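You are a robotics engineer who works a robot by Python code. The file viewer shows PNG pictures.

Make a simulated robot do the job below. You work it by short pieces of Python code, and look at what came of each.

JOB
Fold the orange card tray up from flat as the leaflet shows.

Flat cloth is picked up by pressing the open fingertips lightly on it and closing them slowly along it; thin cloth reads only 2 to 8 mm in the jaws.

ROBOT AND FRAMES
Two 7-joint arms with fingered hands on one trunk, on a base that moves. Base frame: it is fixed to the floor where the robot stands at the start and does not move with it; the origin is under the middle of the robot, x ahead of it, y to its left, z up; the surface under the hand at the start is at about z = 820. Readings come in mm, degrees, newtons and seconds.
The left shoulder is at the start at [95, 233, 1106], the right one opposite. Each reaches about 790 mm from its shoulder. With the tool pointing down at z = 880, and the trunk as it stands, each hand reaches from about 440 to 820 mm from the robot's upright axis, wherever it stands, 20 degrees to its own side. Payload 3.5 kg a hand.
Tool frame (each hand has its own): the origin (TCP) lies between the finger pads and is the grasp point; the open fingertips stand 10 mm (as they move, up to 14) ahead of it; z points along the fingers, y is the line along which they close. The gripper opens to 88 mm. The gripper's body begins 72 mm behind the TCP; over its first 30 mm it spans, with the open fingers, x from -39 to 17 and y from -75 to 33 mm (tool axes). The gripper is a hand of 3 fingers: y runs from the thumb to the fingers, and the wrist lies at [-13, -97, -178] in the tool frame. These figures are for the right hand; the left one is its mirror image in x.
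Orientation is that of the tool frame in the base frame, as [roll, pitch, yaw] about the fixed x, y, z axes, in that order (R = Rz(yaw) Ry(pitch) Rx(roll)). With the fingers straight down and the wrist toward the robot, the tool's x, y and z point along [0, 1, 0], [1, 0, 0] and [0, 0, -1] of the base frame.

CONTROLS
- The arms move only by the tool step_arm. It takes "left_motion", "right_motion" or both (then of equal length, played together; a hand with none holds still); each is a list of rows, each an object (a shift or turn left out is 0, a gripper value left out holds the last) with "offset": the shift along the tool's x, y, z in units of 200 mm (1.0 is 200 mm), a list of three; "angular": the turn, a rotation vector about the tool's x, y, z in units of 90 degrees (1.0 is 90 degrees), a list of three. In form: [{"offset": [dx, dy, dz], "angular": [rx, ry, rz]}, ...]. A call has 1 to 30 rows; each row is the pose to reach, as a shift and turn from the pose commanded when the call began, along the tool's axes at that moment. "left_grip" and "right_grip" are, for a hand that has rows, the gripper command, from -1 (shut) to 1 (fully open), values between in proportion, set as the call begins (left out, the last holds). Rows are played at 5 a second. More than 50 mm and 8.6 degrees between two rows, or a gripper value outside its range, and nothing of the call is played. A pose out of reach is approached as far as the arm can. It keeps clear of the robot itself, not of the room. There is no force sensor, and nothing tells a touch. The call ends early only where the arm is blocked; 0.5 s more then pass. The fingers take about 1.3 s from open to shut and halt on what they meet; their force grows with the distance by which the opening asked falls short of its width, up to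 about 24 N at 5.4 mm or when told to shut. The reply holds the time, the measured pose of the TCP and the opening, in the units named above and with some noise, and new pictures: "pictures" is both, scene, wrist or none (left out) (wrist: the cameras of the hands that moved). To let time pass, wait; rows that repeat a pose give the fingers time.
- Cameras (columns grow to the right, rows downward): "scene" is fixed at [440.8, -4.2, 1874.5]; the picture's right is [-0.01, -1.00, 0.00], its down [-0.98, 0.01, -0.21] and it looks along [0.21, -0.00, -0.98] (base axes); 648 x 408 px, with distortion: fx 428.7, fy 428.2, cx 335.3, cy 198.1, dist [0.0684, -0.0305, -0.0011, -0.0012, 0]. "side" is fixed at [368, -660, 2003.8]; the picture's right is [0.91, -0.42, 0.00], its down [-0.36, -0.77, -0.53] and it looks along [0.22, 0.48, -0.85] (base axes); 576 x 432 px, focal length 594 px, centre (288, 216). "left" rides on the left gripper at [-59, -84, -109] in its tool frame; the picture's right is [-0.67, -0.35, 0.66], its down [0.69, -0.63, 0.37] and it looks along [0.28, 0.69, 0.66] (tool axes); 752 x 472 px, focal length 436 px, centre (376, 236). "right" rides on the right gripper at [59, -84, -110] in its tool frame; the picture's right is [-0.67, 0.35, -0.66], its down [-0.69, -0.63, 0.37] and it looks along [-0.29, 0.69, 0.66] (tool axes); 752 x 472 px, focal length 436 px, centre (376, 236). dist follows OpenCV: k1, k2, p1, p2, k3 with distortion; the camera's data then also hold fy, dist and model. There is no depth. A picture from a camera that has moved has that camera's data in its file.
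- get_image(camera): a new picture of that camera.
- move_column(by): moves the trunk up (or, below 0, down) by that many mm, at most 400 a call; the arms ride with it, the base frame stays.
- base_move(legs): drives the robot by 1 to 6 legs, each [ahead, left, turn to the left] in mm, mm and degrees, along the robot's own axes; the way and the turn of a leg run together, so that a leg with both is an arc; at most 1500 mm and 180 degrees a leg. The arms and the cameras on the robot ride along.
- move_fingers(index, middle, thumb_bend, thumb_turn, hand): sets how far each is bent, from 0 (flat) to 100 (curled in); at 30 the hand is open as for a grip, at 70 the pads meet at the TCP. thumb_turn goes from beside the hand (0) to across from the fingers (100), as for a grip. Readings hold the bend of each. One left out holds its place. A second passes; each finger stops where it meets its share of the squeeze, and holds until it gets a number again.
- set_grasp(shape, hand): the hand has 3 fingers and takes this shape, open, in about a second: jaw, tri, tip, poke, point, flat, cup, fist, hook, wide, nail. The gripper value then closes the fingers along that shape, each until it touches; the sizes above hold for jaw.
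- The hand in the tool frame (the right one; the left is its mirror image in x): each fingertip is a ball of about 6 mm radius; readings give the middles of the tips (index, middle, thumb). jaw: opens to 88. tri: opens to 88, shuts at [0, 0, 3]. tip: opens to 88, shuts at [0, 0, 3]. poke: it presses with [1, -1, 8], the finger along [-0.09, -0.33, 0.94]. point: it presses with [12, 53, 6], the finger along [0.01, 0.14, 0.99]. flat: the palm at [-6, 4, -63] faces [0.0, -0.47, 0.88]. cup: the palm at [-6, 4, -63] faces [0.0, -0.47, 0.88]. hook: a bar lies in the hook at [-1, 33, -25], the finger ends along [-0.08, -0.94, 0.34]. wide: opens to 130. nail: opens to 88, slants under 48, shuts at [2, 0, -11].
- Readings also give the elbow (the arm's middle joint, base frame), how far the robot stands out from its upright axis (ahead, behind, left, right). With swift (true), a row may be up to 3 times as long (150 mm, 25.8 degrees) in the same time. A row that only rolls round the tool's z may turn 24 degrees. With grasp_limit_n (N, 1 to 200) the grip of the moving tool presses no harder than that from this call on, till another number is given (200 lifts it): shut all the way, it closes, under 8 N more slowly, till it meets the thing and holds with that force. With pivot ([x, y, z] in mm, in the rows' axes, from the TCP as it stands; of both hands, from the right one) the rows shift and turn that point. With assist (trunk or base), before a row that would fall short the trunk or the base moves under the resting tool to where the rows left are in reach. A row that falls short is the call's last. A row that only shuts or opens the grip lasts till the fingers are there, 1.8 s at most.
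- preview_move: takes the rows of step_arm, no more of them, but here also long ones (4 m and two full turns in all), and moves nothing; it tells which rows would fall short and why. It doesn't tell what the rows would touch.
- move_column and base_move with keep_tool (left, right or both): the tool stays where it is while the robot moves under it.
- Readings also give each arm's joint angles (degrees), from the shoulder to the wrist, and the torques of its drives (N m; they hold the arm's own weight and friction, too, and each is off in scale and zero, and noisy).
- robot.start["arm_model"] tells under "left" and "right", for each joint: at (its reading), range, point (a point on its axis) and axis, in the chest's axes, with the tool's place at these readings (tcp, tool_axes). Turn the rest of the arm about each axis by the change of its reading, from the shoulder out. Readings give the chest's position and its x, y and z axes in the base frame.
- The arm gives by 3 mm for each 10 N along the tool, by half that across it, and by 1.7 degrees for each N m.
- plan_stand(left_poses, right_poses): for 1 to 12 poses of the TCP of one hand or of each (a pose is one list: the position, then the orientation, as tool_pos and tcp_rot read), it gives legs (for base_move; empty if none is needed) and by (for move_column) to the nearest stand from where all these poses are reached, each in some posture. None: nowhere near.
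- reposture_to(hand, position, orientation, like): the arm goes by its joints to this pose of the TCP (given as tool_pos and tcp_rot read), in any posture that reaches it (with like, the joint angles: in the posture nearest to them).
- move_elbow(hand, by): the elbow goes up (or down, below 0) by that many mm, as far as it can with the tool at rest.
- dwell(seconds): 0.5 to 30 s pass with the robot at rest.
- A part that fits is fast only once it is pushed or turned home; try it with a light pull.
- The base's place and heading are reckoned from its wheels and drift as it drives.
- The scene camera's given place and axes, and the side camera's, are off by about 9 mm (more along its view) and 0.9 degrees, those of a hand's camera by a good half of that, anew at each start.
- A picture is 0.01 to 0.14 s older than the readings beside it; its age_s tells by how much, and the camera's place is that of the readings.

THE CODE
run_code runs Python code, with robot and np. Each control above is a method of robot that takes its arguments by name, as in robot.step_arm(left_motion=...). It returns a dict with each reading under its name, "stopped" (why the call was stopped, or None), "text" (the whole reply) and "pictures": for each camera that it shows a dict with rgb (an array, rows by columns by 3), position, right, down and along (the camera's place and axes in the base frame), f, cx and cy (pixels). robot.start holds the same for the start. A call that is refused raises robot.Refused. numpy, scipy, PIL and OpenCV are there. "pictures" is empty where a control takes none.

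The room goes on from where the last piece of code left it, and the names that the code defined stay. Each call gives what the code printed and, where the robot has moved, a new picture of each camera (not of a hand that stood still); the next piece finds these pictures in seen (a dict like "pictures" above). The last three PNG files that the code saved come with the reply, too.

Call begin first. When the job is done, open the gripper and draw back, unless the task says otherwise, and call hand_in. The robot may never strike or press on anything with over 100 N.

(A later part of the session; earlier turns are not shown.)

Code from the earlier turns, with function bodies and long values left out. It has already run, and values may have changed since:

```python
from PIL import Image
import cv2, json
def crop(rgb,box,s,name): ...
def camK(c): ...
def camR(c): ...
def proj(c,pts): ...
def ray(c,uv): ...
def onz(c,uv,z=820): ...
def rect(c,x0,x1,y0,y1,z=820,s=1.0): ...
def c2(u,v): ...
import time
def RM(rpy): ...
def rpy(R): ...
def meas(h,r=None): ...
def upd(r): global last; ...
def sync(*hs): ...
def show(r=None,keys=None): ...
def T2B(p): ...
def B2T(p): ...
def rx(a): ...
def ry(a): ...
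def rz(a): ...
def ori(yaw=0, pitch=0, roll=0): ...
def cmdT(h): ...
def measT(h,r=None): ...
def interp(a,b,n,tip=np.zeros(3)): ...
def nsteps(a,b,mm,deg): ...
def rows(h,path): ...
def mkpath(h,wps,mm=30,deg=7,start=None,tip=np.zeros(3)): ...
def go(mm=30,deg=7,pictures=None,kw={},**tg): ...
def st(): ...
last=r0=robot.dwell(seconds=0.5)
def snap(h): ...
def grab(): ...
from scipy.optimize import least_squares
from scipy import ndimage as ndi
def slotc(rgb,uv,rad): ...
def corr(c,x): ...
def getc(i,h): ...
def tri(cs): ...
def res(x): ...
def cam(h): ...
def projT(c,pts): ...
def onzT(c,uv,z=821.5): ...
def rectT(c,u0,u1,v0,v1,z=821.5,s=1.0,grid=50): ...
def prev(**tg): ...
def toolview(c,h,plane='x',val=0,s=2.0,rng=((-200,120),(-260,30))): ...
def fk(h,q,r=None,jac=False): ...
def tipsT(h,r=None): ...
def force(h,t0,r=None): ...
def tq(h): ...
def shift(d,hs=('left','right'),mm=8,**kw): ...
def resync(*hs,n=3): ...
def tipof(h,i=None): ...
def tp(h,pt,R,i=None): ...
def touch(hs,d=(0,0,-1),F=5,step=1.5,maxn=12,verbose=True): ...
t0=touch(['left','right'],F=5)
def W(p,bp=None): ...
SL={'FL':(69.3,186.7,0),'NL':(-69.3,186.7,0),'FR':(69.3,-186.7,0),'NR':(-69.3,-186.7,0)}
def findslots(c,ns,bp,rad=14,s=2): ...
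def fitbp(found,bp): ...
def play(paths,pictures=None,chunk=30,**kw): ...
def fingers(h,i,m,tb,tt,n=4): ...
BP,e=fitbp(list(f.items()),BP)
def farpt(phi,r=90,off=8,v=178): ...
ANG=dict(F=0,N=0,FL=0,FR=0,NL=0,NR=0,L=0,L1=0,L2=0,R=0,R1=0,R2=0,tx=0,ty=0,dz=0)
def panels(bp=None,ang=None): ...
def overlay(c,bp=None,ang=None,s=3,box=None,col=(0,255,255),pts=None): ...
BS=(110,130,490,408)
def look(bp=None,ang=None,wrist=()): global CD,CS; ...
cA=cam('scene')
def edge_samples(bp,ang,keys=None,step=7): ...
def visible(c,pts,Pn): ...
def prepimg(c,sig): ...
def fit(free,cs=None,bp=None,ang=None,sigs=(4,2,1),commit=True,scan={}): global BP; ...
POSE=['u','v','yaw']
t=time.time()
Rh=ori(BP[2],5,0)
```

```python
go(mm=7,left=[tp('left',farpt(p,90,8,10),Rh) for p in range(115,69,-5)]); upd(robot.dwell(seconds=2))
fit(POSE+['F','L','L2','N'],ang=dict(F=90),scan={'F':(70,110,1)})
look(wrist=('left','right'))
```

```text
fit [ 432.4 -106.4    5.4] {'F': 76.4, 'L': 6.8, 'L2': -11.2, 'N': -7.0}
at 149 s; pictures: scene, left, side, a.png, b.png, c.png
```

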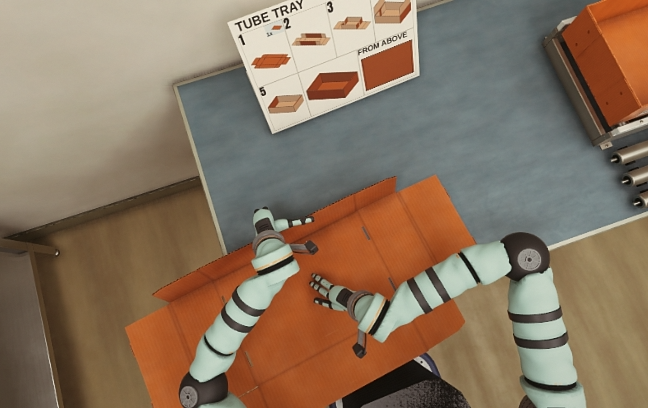

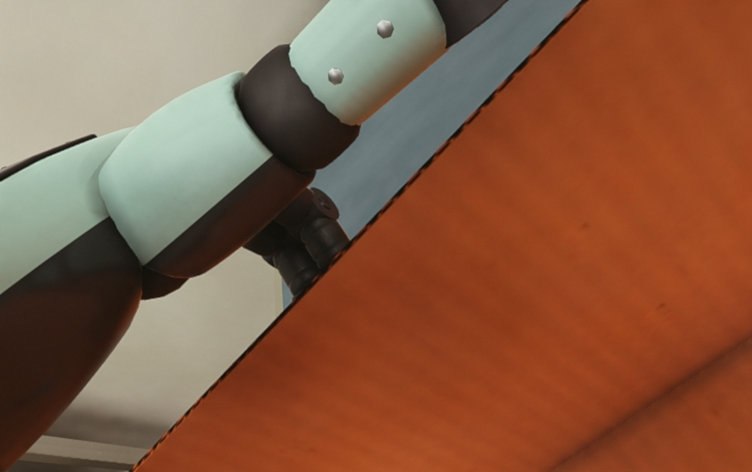

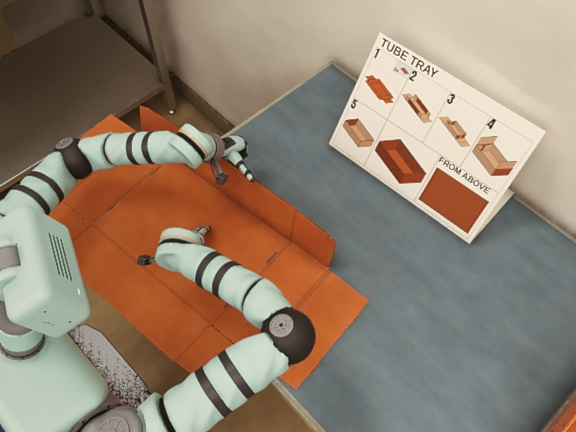

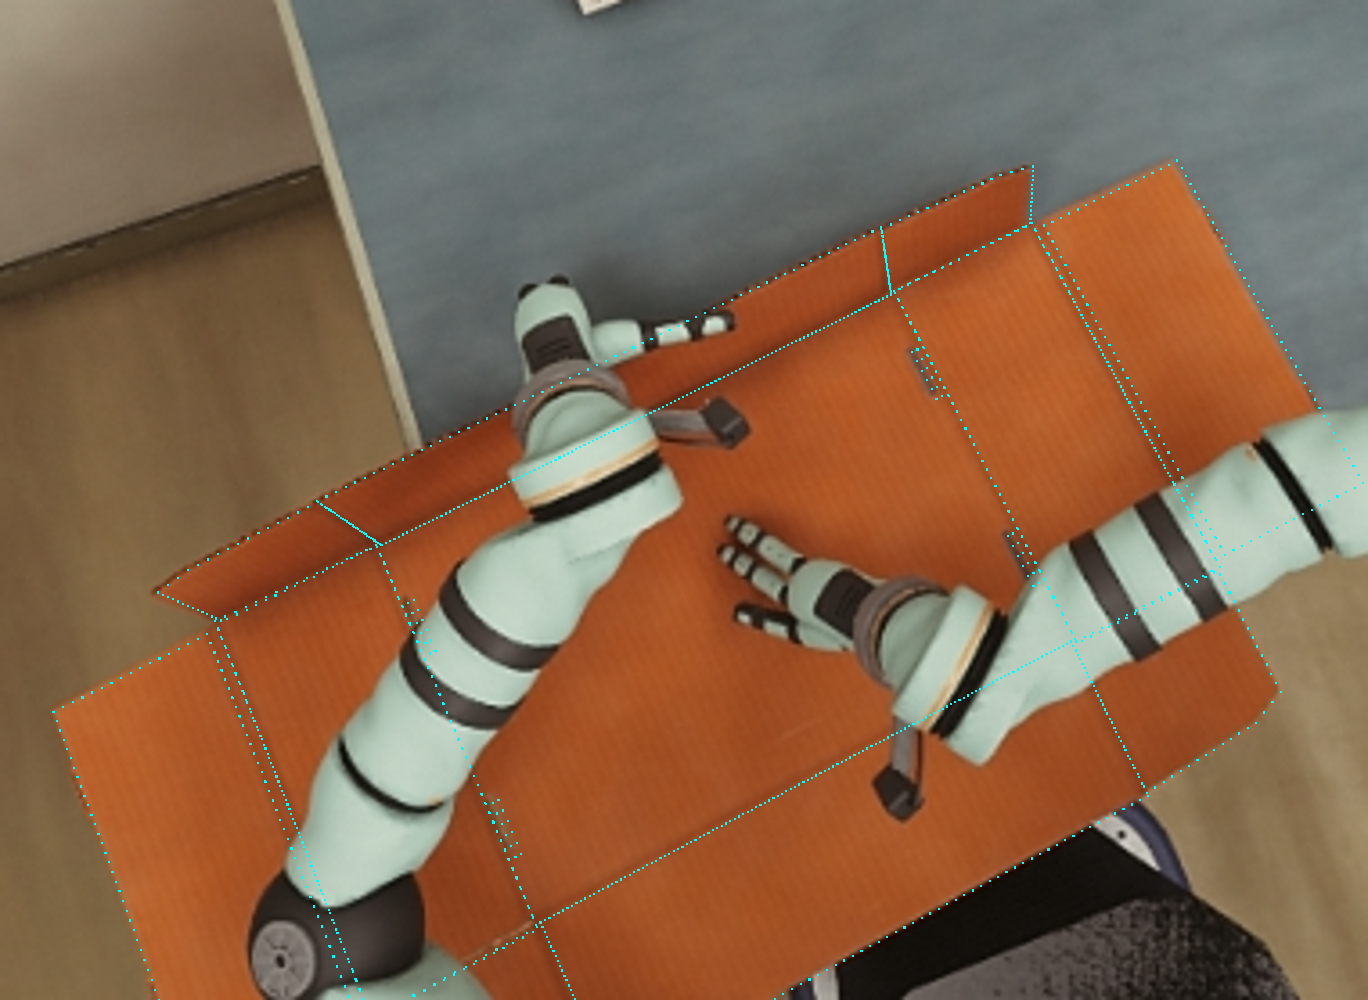

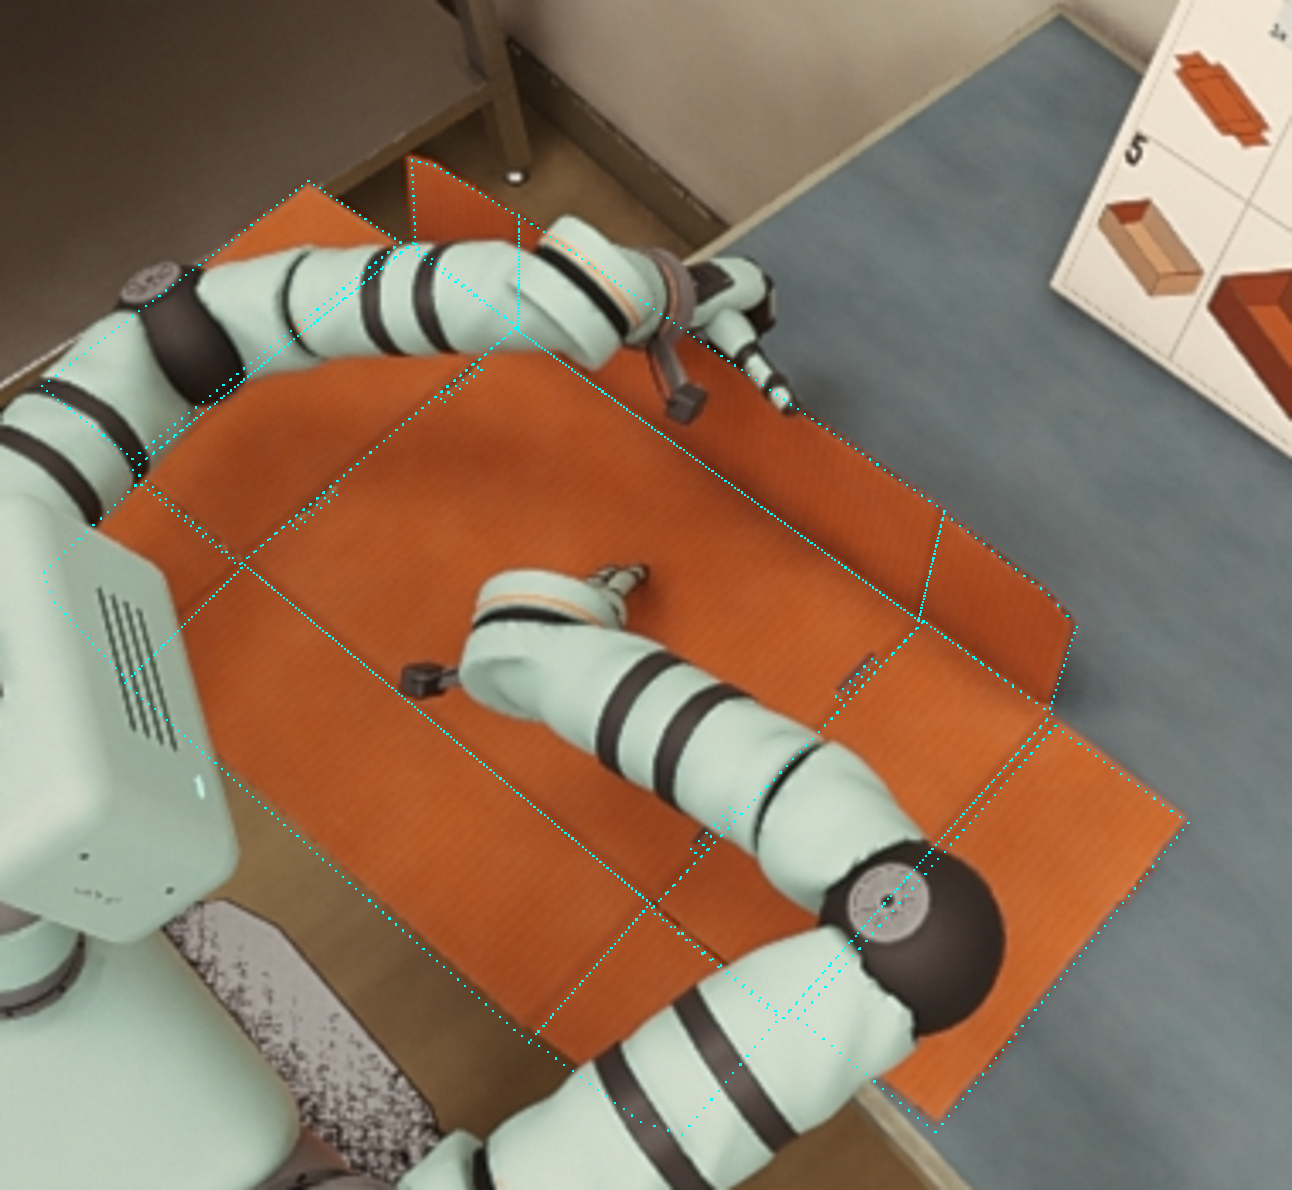

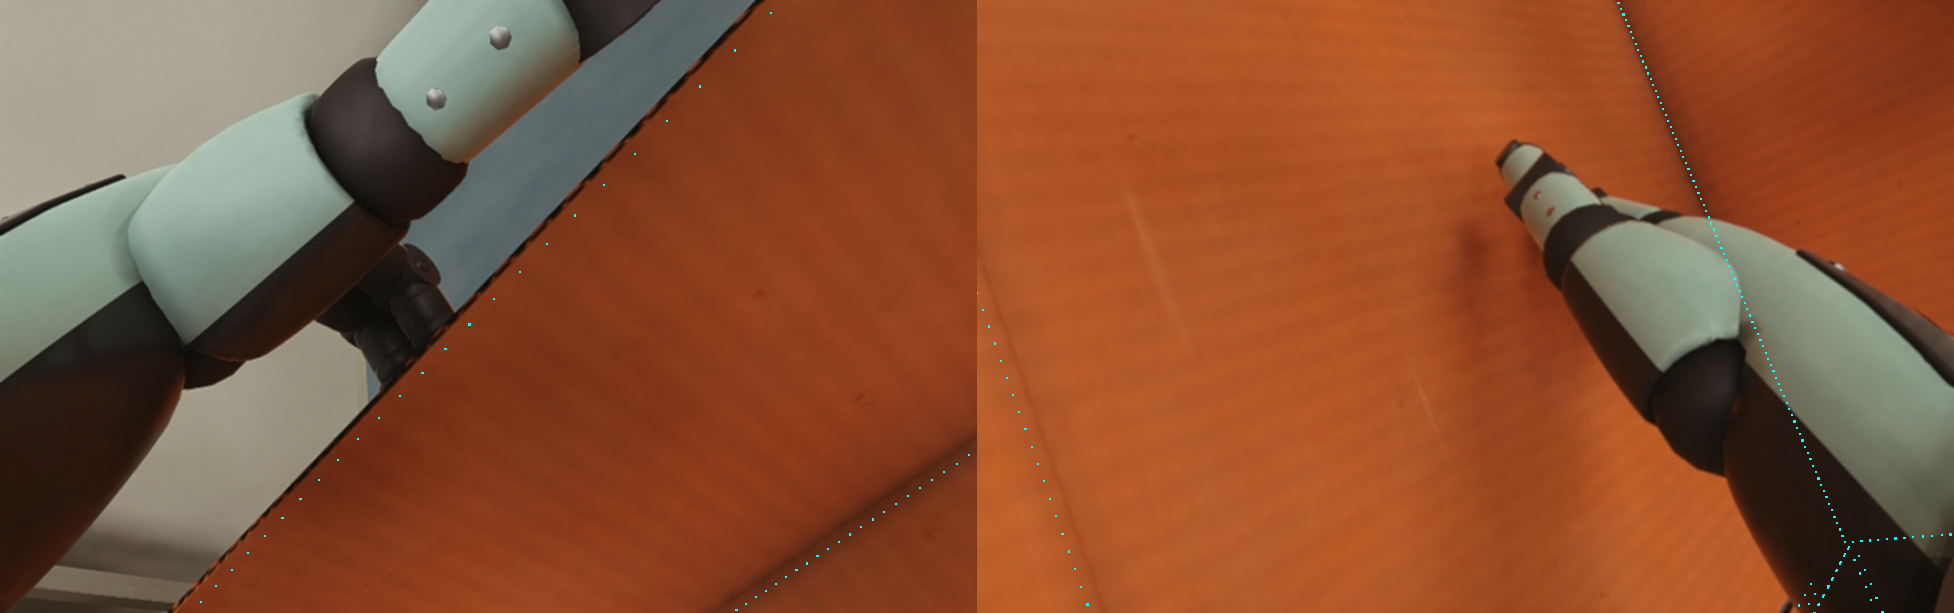

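```python
def slotpose(bp=None,cs=None,ns=None,rad=12,commit=True):
    global BP
    bp=np.array(BP if bp is None else bp,float); F_=[]
    for c in (cs or [cam('scene'),cam('side')]):
        f=findslots(c,ns or SL,bp,rad); F_+=list(f.items())
    if len(F_)<2: print('few slots',F_); return bp
    f=lambda x:np.concatenate([W(SL[n],x)[:2]-p for n,p in F_]+[[(x[2]-bp[2])*0.1]])
    s=least_squares(f,bp,loss='cauchy',f_scale=1.5); print('slots',[n for n,_ in F_],s.x.round(1),s.fun[:-1].round(1))
    if commit: BP=s.x
    return s.x
ANG.update(L=0,L2=0,N=0)
slotpose(bp=[435.5,-103.5,5.3])
go(mm=8,left=[tp('left',farpt(70,90,8,30),Rh)]+[tp('left',farpt(p,90,8,30),Rh) for p in range(78,139,5)])
fit(['F'],scan={'F':(120,150,1)},sigs=(1.5,1)); overlay(cam('scene'),s=3.6,box=BS).save('c.png')
go(mm=7,left=[tp('left',farpt(p,90,8,30),Rh) for p in range(130,74,-5)]); upd(robot.dwell(seconds=2))
slotpose(); fit(['F'],scan={'F':(70,110,1)},sigs=(1.5,1))
look()
```

```text
slots ['NL', 'FR', 'FL', 'NL', 'FR'] [ 435.1 -103.7    5.3] [-0.3  0.1 -0.  -0.5  2.7  0.8 -0.3 -0.4 -0.   0. ]
fit [ 435.1 -103.7    5.3] {'F': 136.8}
slots ['NL', 'FR', 'FL', 'NL', 'FR'] [ 433.4 -104.6    5.5] [-0.7 -0.1 -0.  -0.5  0.3  1.1  0.3 -0.1 -0.  -0. ]
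fit [ 433.4 -104.6    5.5] {'F': 92.0}
at 161 s; pictures: scene, left, side, c.png, a.png, b.png
```

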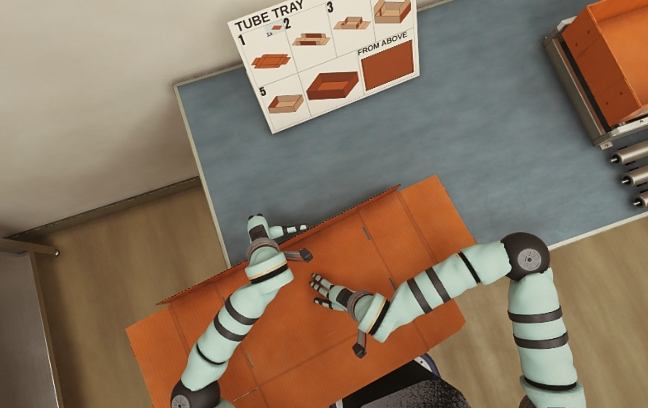

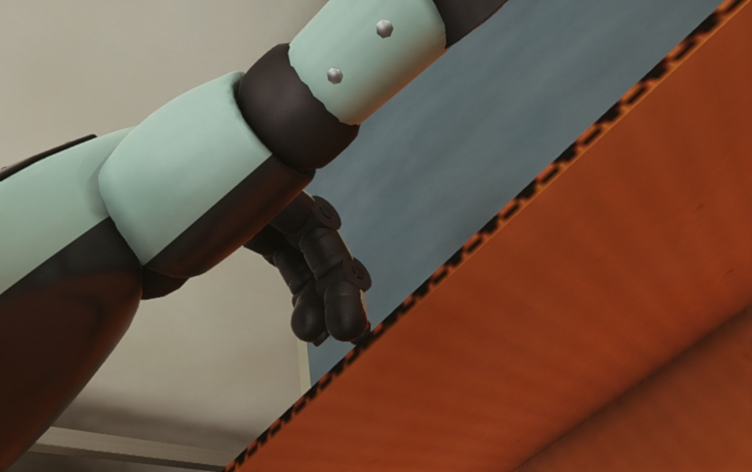

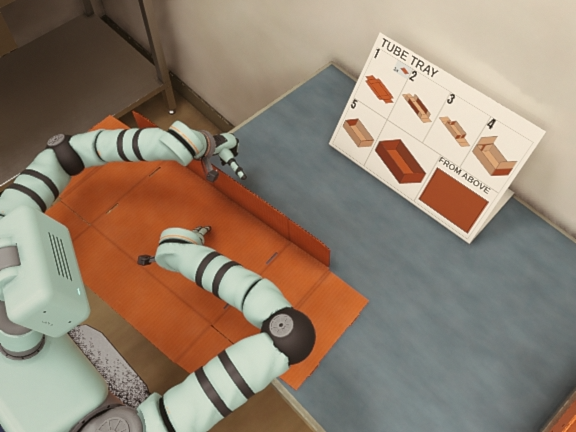

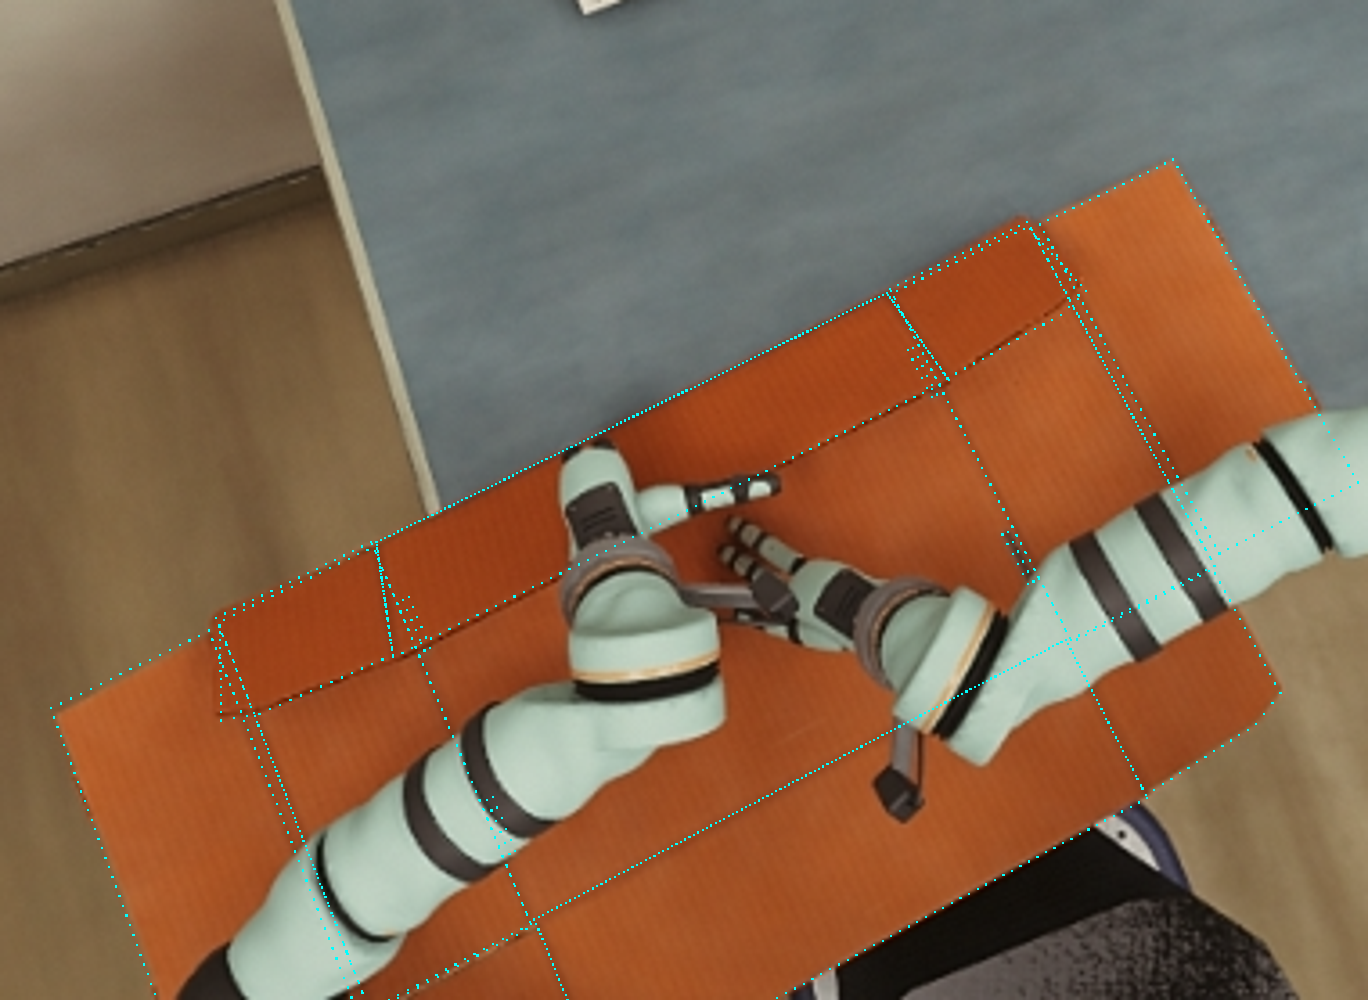

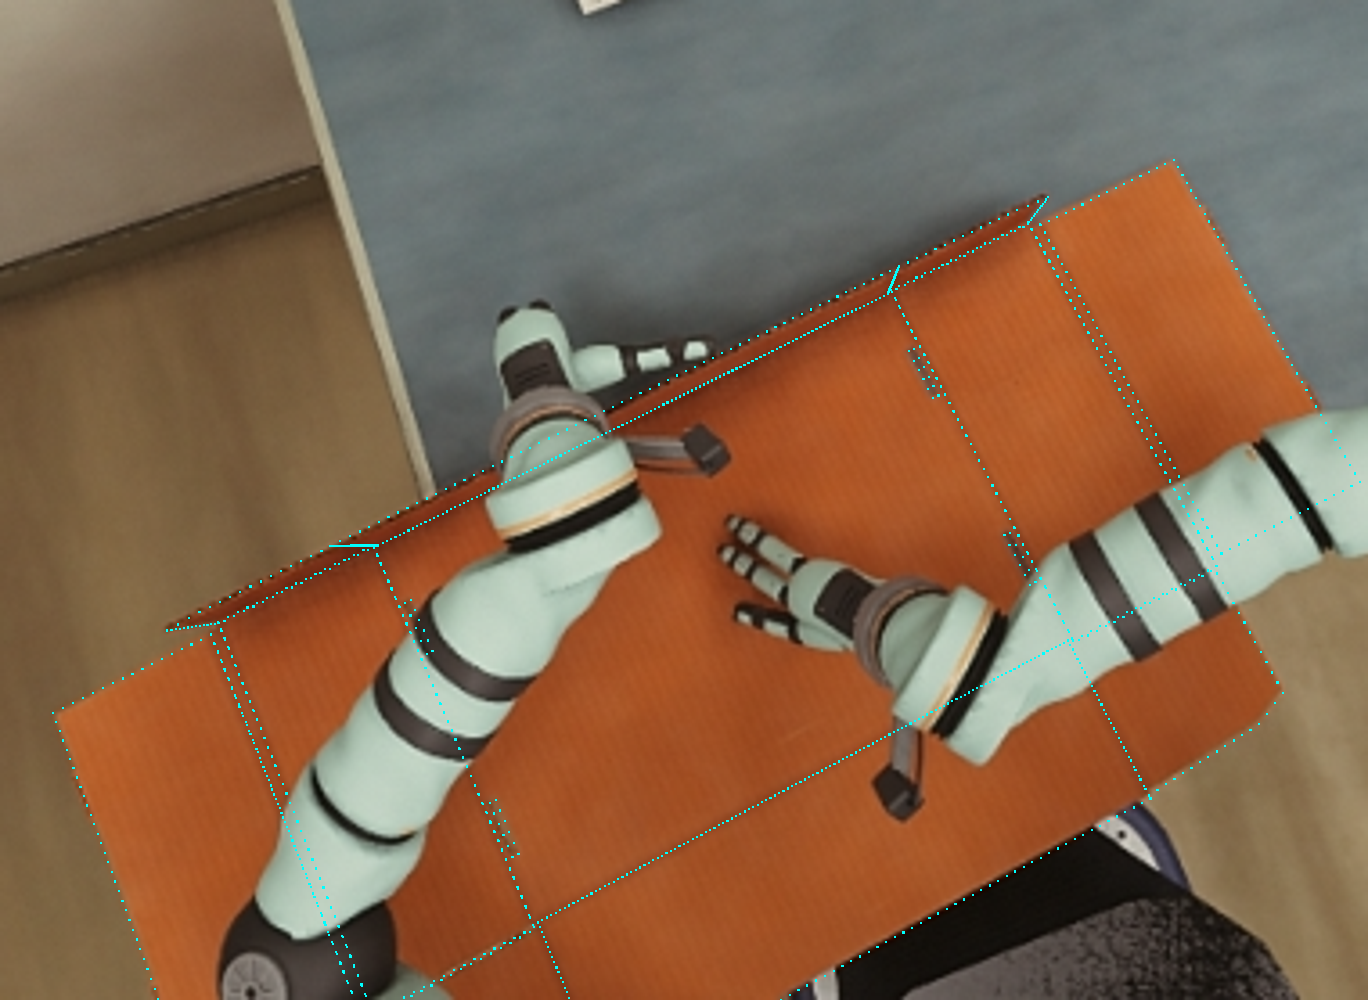

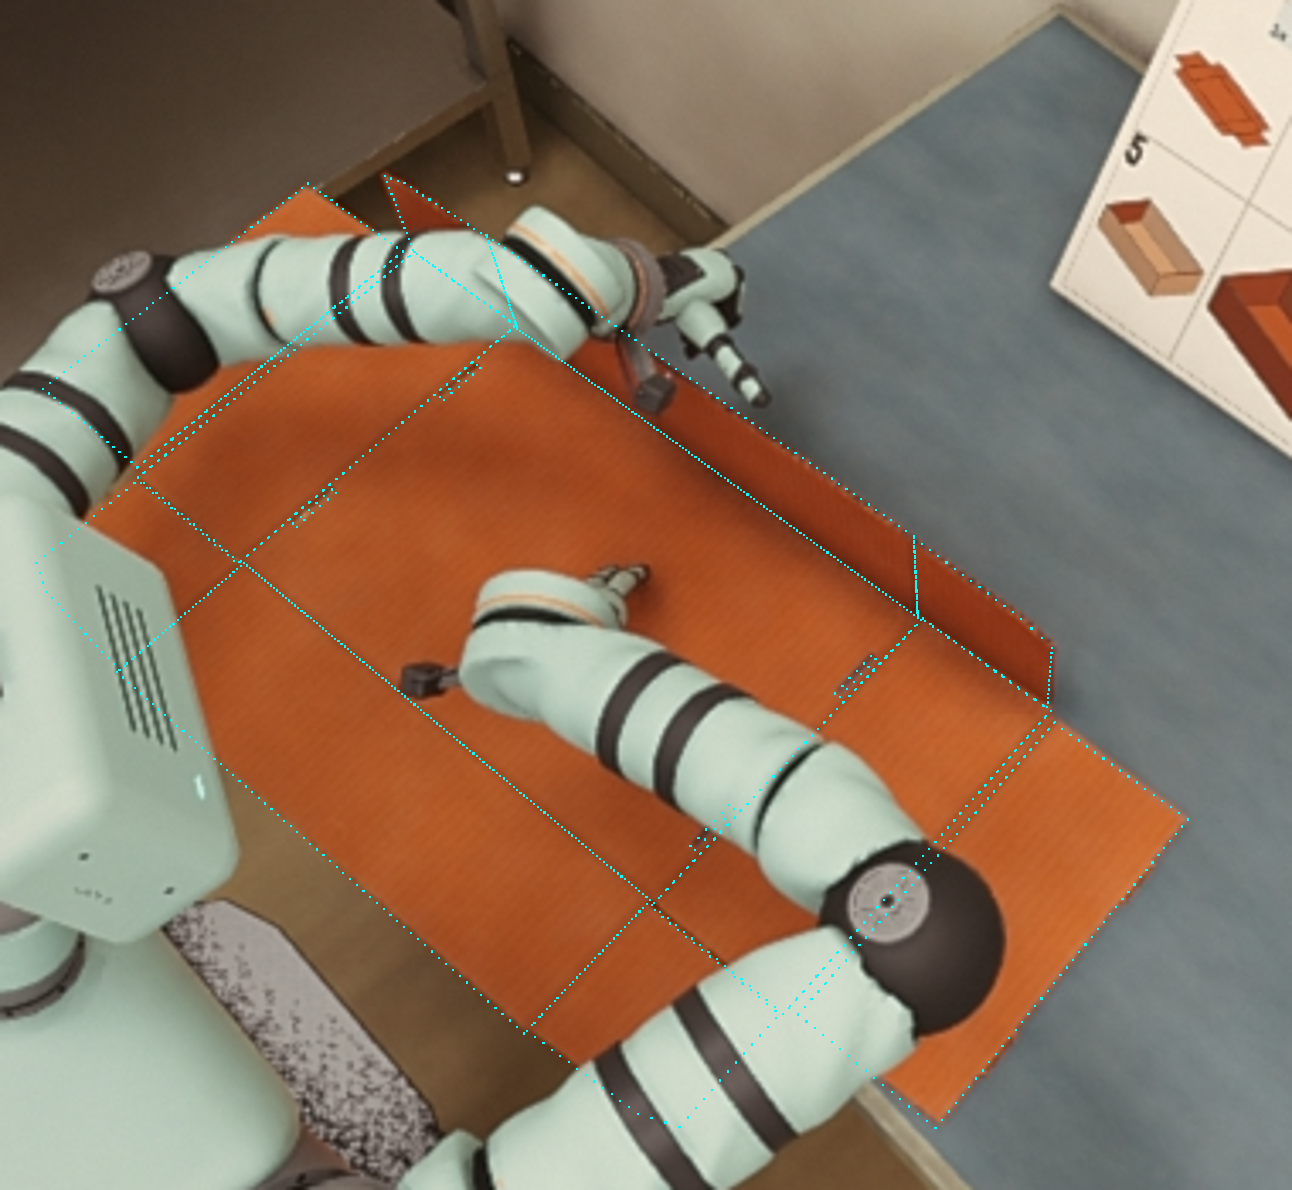

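```python
shift([5,0,70],['left'],mm=15)
shift([0,0,15],['right'],mm=5)
go(left=([470,60,1010],ori(-20,0,0)),right=([430,-280,1000],ori(20,-5,0)))
upd(robot.set_grasp(shape='flat',hand='left'))
slotpose()
upd(robot.base_move(legs=[[-150,100,0]])); resync(); st(); print(B2T(last['robot x, y, heading'][:2]+[0]))
go(left=([400,60,1030],ori(-20,-25,0)),right=([400,-280,1030],ori(20,-25,0))); upd(robot.dwell(seconds=1))
slotpose()
for h in('left','right'): print(h,{k:(v-W(SL[k])[:2]).round(1) for k,v in findslots(cam(h),SL,BP,14).items()})
fit(['F'],sigs=(1.5,1))
look(wrist=('left','right'))
```

```text
slots ['NL', 'NR', 'FL', 'NL', 'FR'] [ 433.  -104.6    5.6] [-3.  -0.4 -0.3 -0.5  0.4  0.7  0.5  0.1  0.1  0.1]
t 169.4 base [-167.0, -176.8, 20.0] trunk [-105.0, 349.0] chest [-150. -107. 1015.]
left T [ 316.6  164.9 1011.1] err [0.  0.  0.1] [ 0.  0. -0.] q [74.9, 81.4, -16.9, 112.8, 121.3, -110.0, 64.7] elb [  62.  386. 1030.] bend [0.0, 0.0, 70.0, 0.0]
right T [ 278.5 -174.3  999.2] err [ 0.1 -0.  -0.1] [ 0. -0.  0.] q [130.6, 65.2, -79.3, 116.4, 118.2, -89.5, 89.4] elb [ 126. -491. 1169.] bend [0.0, 0.0, 70.0, 0.0]
[-218.34092061 -107.11901039    0.        ]
slots ['NL', 'FL', 'NL', 'FR', 'NR'] [ 434.1 -104.8    5.5] [-0.6  0.1 -0.1  0.9  1.4 -0.4  0.8 -0.2 -1.6 -0.1]
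left {'FL': array([-0.4,  2.1]), 'NL': array([-1.4,  1.9])}
right {'FR': array([-4.3,  1.2]), 'NR': array([-2.4,  1.6])}
fit [ 434.1 -104.8    5.5] {'F': 92.5}
at 172 s; pictures: scene, right, left, side, a.png, b.png, c.png
```

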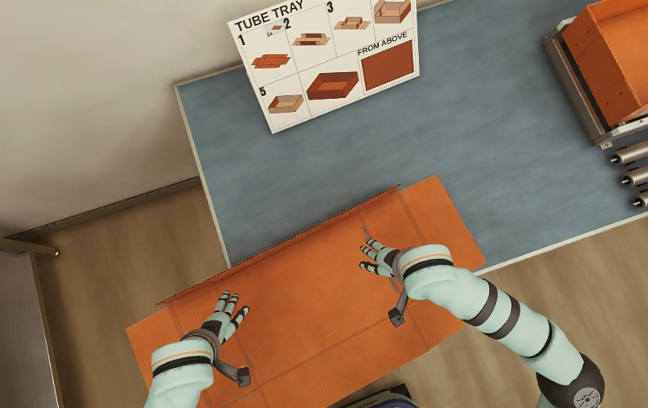

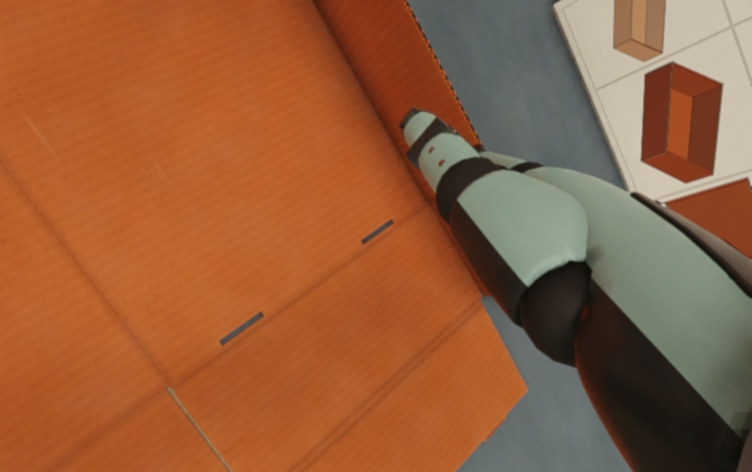

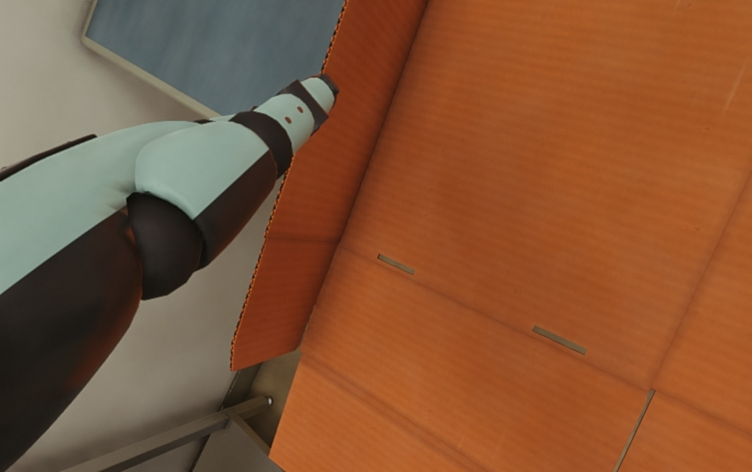

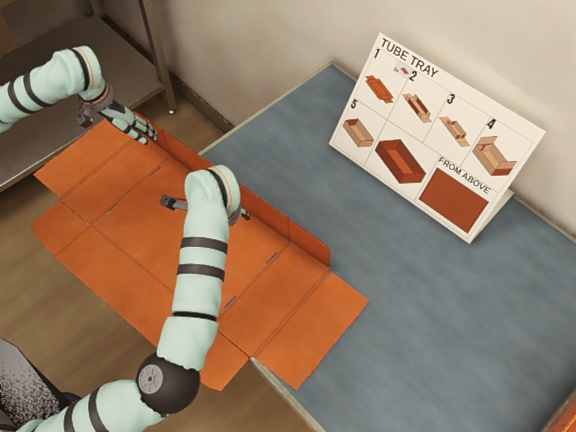

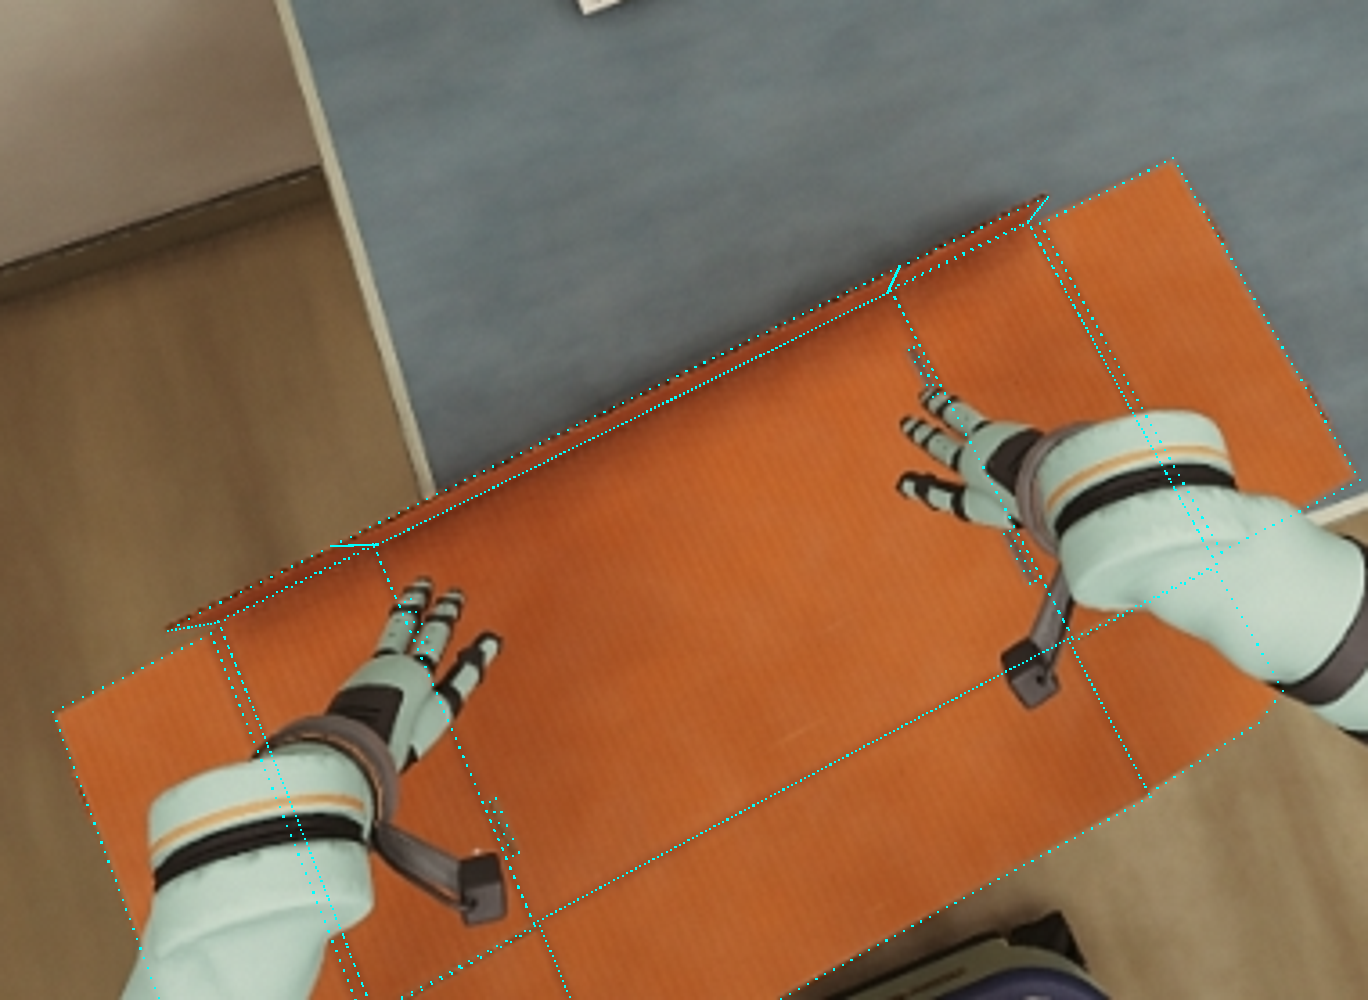

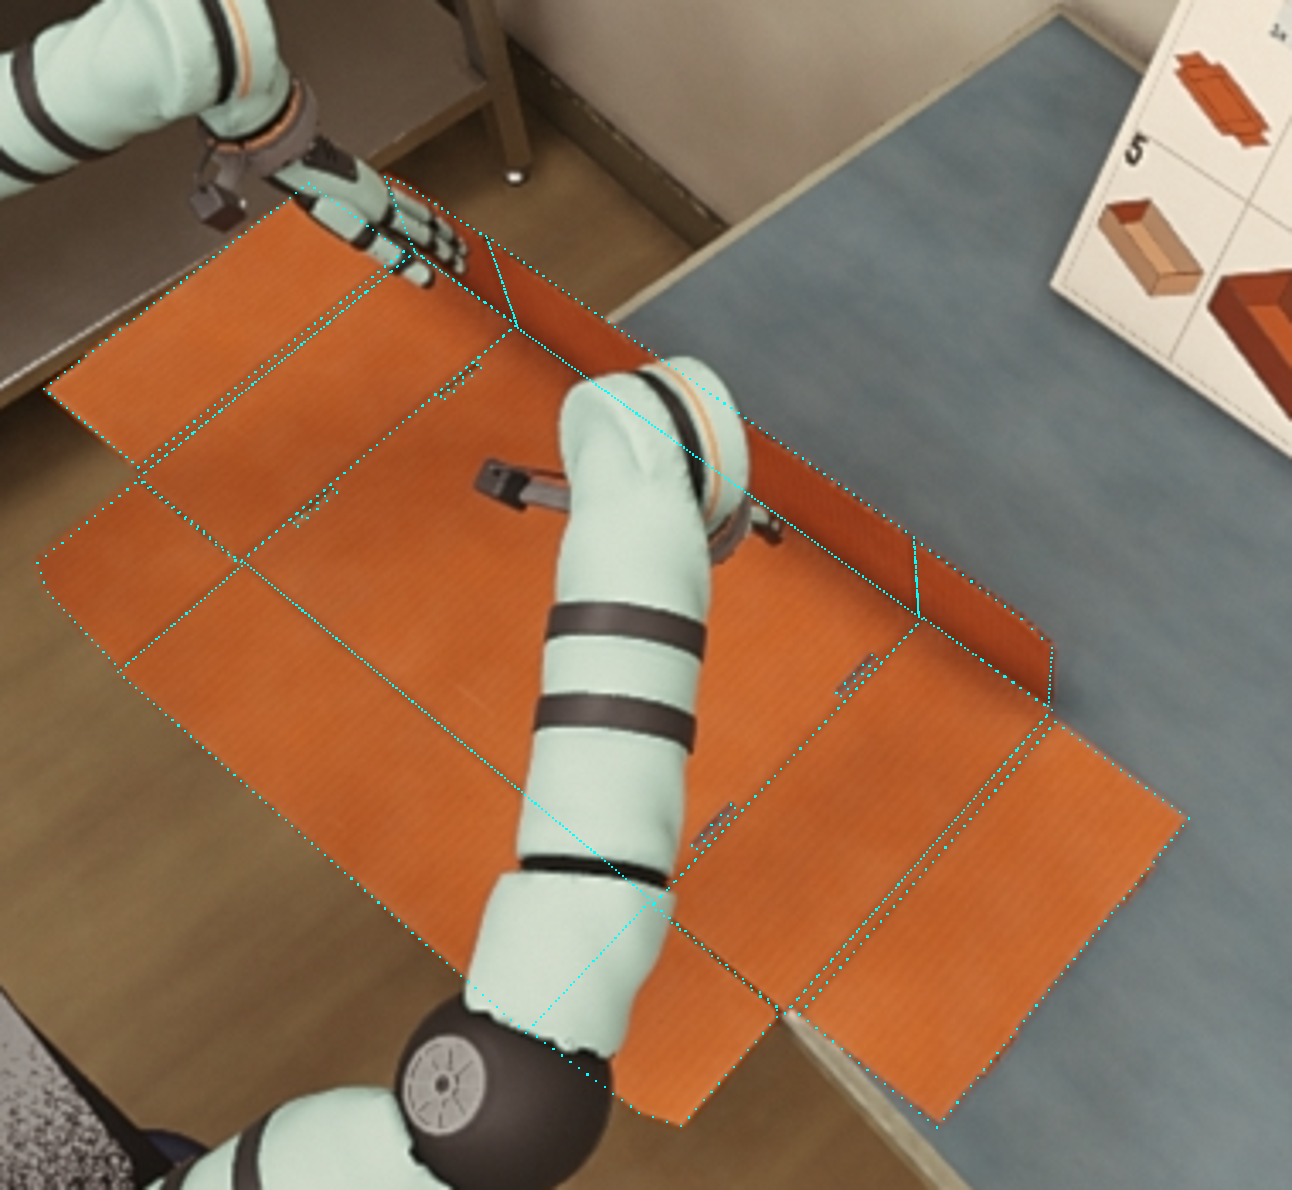

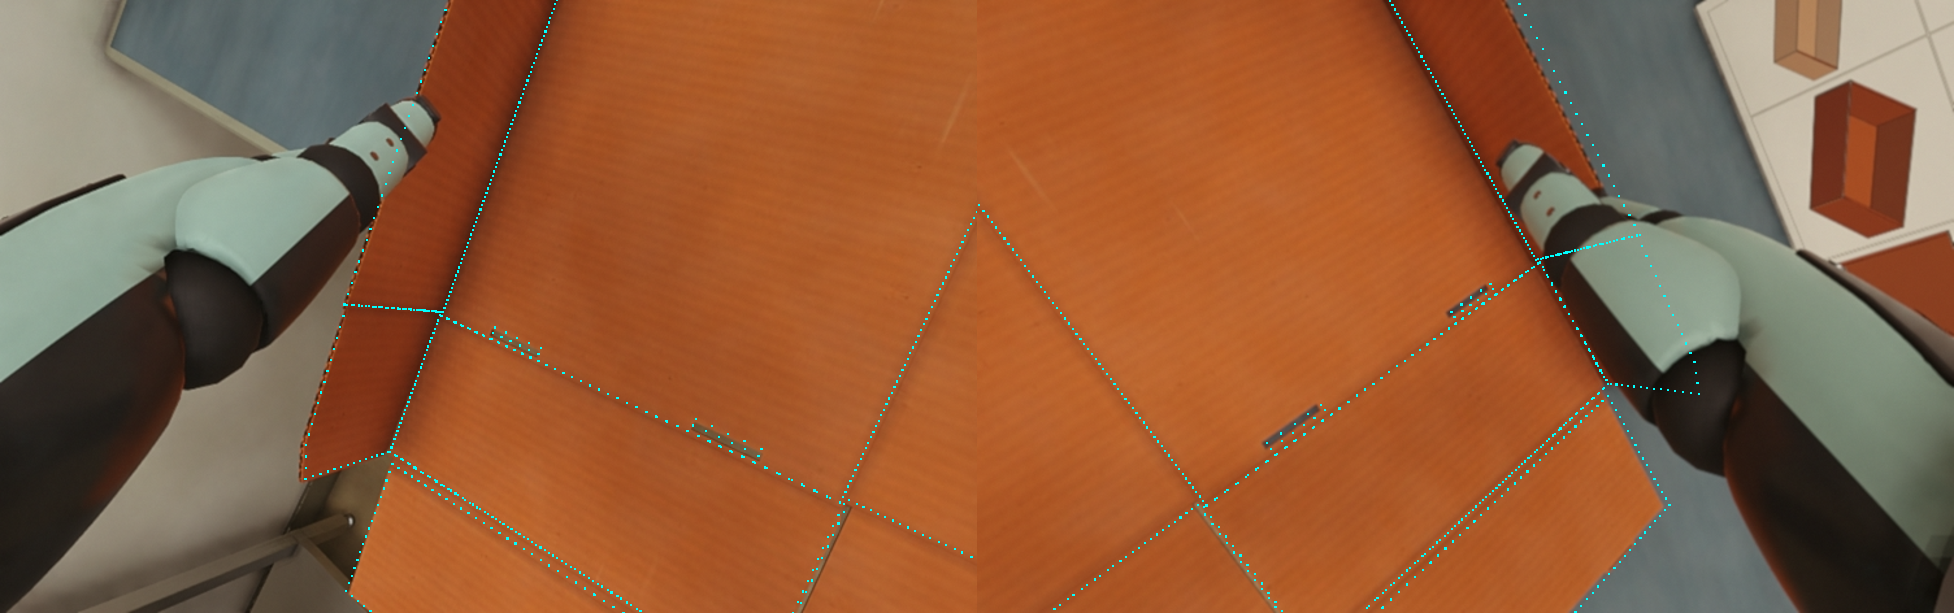

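```python
_b=[0,20,50,76,91,100]
_PIP=np.array([(57,-46),(45,-35),(42,-33),(25,-30),(18,-28),(17,-28)]); _DIP=np.array([(74,-30),(56,-15),(36,-10),(8,-12),(-4,-27),(-5,-29)])
def handlocal(h,tips=None,bend=None):
    tips=np.array(last[h+'_fingertips'] if tips is None else tips,float); bend=last[h+'_bend'] if bend is None else bend
    m=np.array([1. if h=='right' else -1,1,1]); tips=tips*m; S=[]
    def seg(n,a,b,r0,r1):
        a=np.array(a,float);b=np.array(b,float);k=max(2,int(np.linalg.norm(a-b)/7)+1)
        for s in np.linspace(0,1,k): S.append((n,(a+(b-a)*s)*m,r0+(r1-r0)*s))
    for i,(n,kx) in enumerate((('fing',9),('fing',-12))):
        f=lambda T:[np.interp(bend[i],_b,T[:,0]),np.interp(bend[i],_b,T[:,1])]
        k=[kx,26,-68];p=[(kx+tips[i][0])/2]+f(_PIP);d=[tips[i][0]]+f(_DIP)
        seg('prox',k,p,8.5,7.5);seg(n,p,d,7.5,7);seg(n,d,tips[i],7,6)
        seg('palm',k,[kx-6,-45,-104],10,13)
    tb=np.array([8,-20,-82.]); mid=tb+(tips[2]-tb)*0.45
    if bend[3]>60: mid=np.array([5,np.interp(bend[2],[0,30,50,70,100],[-38,-37,-37,-33,-33]),np.interp(bend[2],[0,30,100],[-52,-45,-44])])
    elif bend[2]>50: mid=np.array([30,8,-58.])
    seg('thenar',tb,mid,13,11);seg('thumb',mid,tips[2],9,6.5)
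    ax=np.array([0,.6,.8]);e2=np.array([0,.8,-.6])
    for a in np.linspace(0,2*np.pi,12,endpoint=False):
        for c0 in (np.array([-13,-54,-121.]),np.array([-13,-66,-137.])): S.append(('flange',(c0+24*(np.cos(a)*e2+np.sin(a)*np.array([1,0,0])))*m,12))
    seg('wrist',[-13,-78,-153],[-13,-100,-182],36,48)
    S.append(('cam',np.array([65,-91,-120.])*m,23)); seg('cam',[15,-70,-115],[60,-88,-122],10,10)
    return np.array([s[0] for s in S]),np.array([s[1] for s in S]),np.array([s[2] for s in S])
def polydist(pts,v):
    n=np.cross(v[1]-v[0],v[-1]-v[0]); n/=np.linalg.norm(n); d=(pts-v[0])@n; X=pts-d[:,None]*n; ins=np.ones(len(pts),bool); de=np.full(len(pts),1e9)
    for i in range(len(v)):
        a=v[i];e=v[(i+1)%len(v)]-a; ins&=np.cross(e,X-a)@n>=0
        t=np.clip((pts-a)@e/(e@e),0,1); de=np.minimum(de,np.linalg.norm(pts-a-t[:,None]*e,axis=1))
    return np.where(ins,np.abs(d),de)
TAB=np.array([[346,67,819.],[321,-900,819],[1060,-900,819],[1050,43,819]])
def clear(h,pose,ang=None,hl=None,lim=15,bp=None):
    nm,pl,rad=hl or handlocal(h); pts=pl@pose[1].T+pose[0]; out={}
    Pn=panels(bp,ang); Pn['table']=TAB
    for k,v in Pn.items():
        if k[0]=='s': continue
        d=polydist(pts,v)-rad
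        for n in set(nm):
            x=d[nm==n].min()
            if x<lim: out[str(n)+':'+k]=round(float(x))
    return out
def handhand(pl_,pr_,hl=None,hr=None):
    a=hl or handlocal('left');b=hr or handlocal('right')
    A_=a[1]@pl_[1].T+pl_[0];B_=b[1]@pr_[1].T+pr_[0]
    D=np.linalg.norm(A_[:,None]-B_[None],axis=2)-a[2][:,None]-b[2][None]; i,j=np.unravel_index(D.argmin(),D.shape)
    return round(float(D.min())),str(a[0][i]),str(b[0][j])
def O_(yaw,pitch,roll=0): return ori(yaw+BP[2],pitch,roll)
def nearpt(phi,r=88,off=8,v=0):
    a=np.radians(phi); return W([-(129.5+r*np.cos(a)+off*np.sin(a)),v,r*np.sin(a)-off*np.cos(a)])
RL=O_(-80,-18); hold=tp('left',W([42,0,6]),RL,1)
def nearpose(ph,r=86,off=9):
    return tp('right',nearpt(ph,r,off,-15),O_(50,np.interp(ph,[0,40,137],[25,20,0])),1)
for ph in(0,20,45,70,90,110,135):
    p=nearpose(ph); print(ph,clear('right',p,dict(N=ph)),clear('left',hold,dict(N=ph),lim=20),handhand(hold,p))
prev(left=[(hold[0]+[0,0,130],RL)]+[hold]*6,right=[nearpose(0,150,-100),nearpose(0,130,22),nearpose(0,86,22),nearpose(0),nearpose(45),nearpose(90),nearpose(135)])
```

```text
0 {'fing:N': -7, 'prox:N': -2} {'fing:floor': 0, 'fing:table': 2} (207, 'thumb', 'fing')
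20 {'fing:N': -2, 'prox:N': 0} {'fing:floor': 0, 'fing:table': 2} (200, 'thumb', 'fing')
45 {'fing:N': 3, 'prox:N': 8} {'fing:floor': 0, 'fing:table': 2} (183, 'thumb', 'fing')
70 {'fing:N': 3} {'fing:floor': 0, 'fing:table': 2} (158, 'thumb', 'fing')
90 {'fing:N': 3} {'fing:floor': 0, 'fing:table': 2} (133, 'thumb', 'fing')
110 {'fing:N': 3} {'fing:floor': 0, 'fing:table': 2} (106, 'thumb', 'fing')
135 {'fing:N': 3} {'fing:floor': 0, 'fing:table': 2} (72, 'thumb', 'fing')
['right hand would fall short: row 1, 2, 3, 4, 5 (row 1: joint 4 at its end (1 is at the shoulder); short by 116.0 mm and 20.0 degrees; another posture of the arm reaches the last pose; with assist the robot looks for a place from which the rows are in reach)']
at 172 s; pictures: scene, side
```

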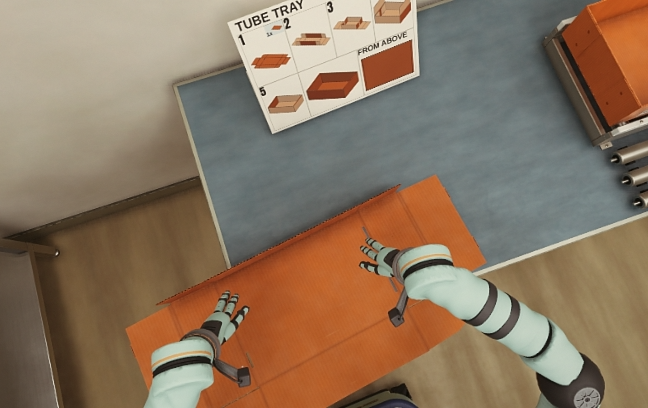

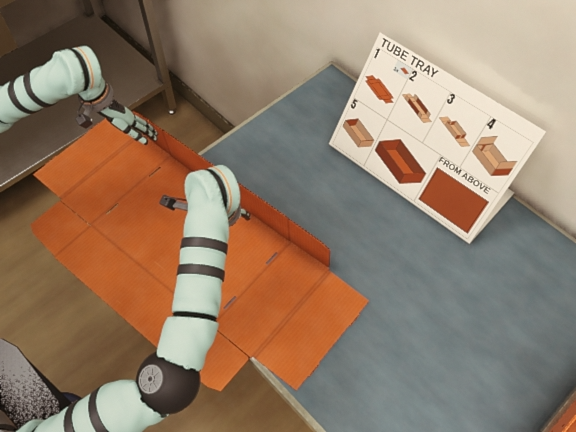

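```python
upd(robot.move_column(by=130,keep_tool='both')); resync(); st()
for yw in(50,65):
    def nearpose(ph,r=86,off=9,yw=yw):
        return tp('right',nearpt(ph,r,off,-15),O_(yw,np.interp(ph,[0,40,137],[22,18,0])),1)
    prev(left=[(hold[0]+[0,0,130],RL)]+[hold]*6,right=[nearpose(0,130,-110),nearpose(0,130,24),nearpose(0,86,24),nearpose(0),nearpose(45),nearpose(90),nearpose(135)])
```

```text
t 176.2 base [-167.0, -176.8, 20.0] trunk [-235.0, 219.0] chest [-207. -106. 1157.]
left T [ 401.3   57.9 1029.3] err [ 0.  -0.   0.1] [-0.  0. -0.] q [86.4, 37.2, -46.3, 57.4, 109.2, -117.3, 52.8] elb [ 145.  206. 1157.] bend [0.0, 0.0, 70.0, 0.0]
right T [ 398.4 -281.  1030.9] err [-0.   0.   0.1] [ 0. -0. -0.] q [102.1, 44.5, -84.1, 57.6, 128.7, -93.3, 41.5] elb [ 133. -431. 1231.] bend [0.0, 0.0, 70.0, 0.0]
['left hand would fall short: row 1, 2, 3, 4, 5, 6, 7 (row 1: the arm is stretched; short by 15.0 mm and 8.0 degrees; the last pose is in reach with the trunk moved by -150.0 mm; with assist the robot looks for a place from which the rows are in reach)']
['left hand would fall short: row 1, 2, 3, 4, 5, 6, 7 (row 1: the arm is stretched; short by 14.0 mm and 7.0 degrees; the last pose is in reach with the trunk moved by -150.0 mm; with assist the robot looks for a place from which the rows are in reach)']
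at 176 s; pictures: scene, side
```

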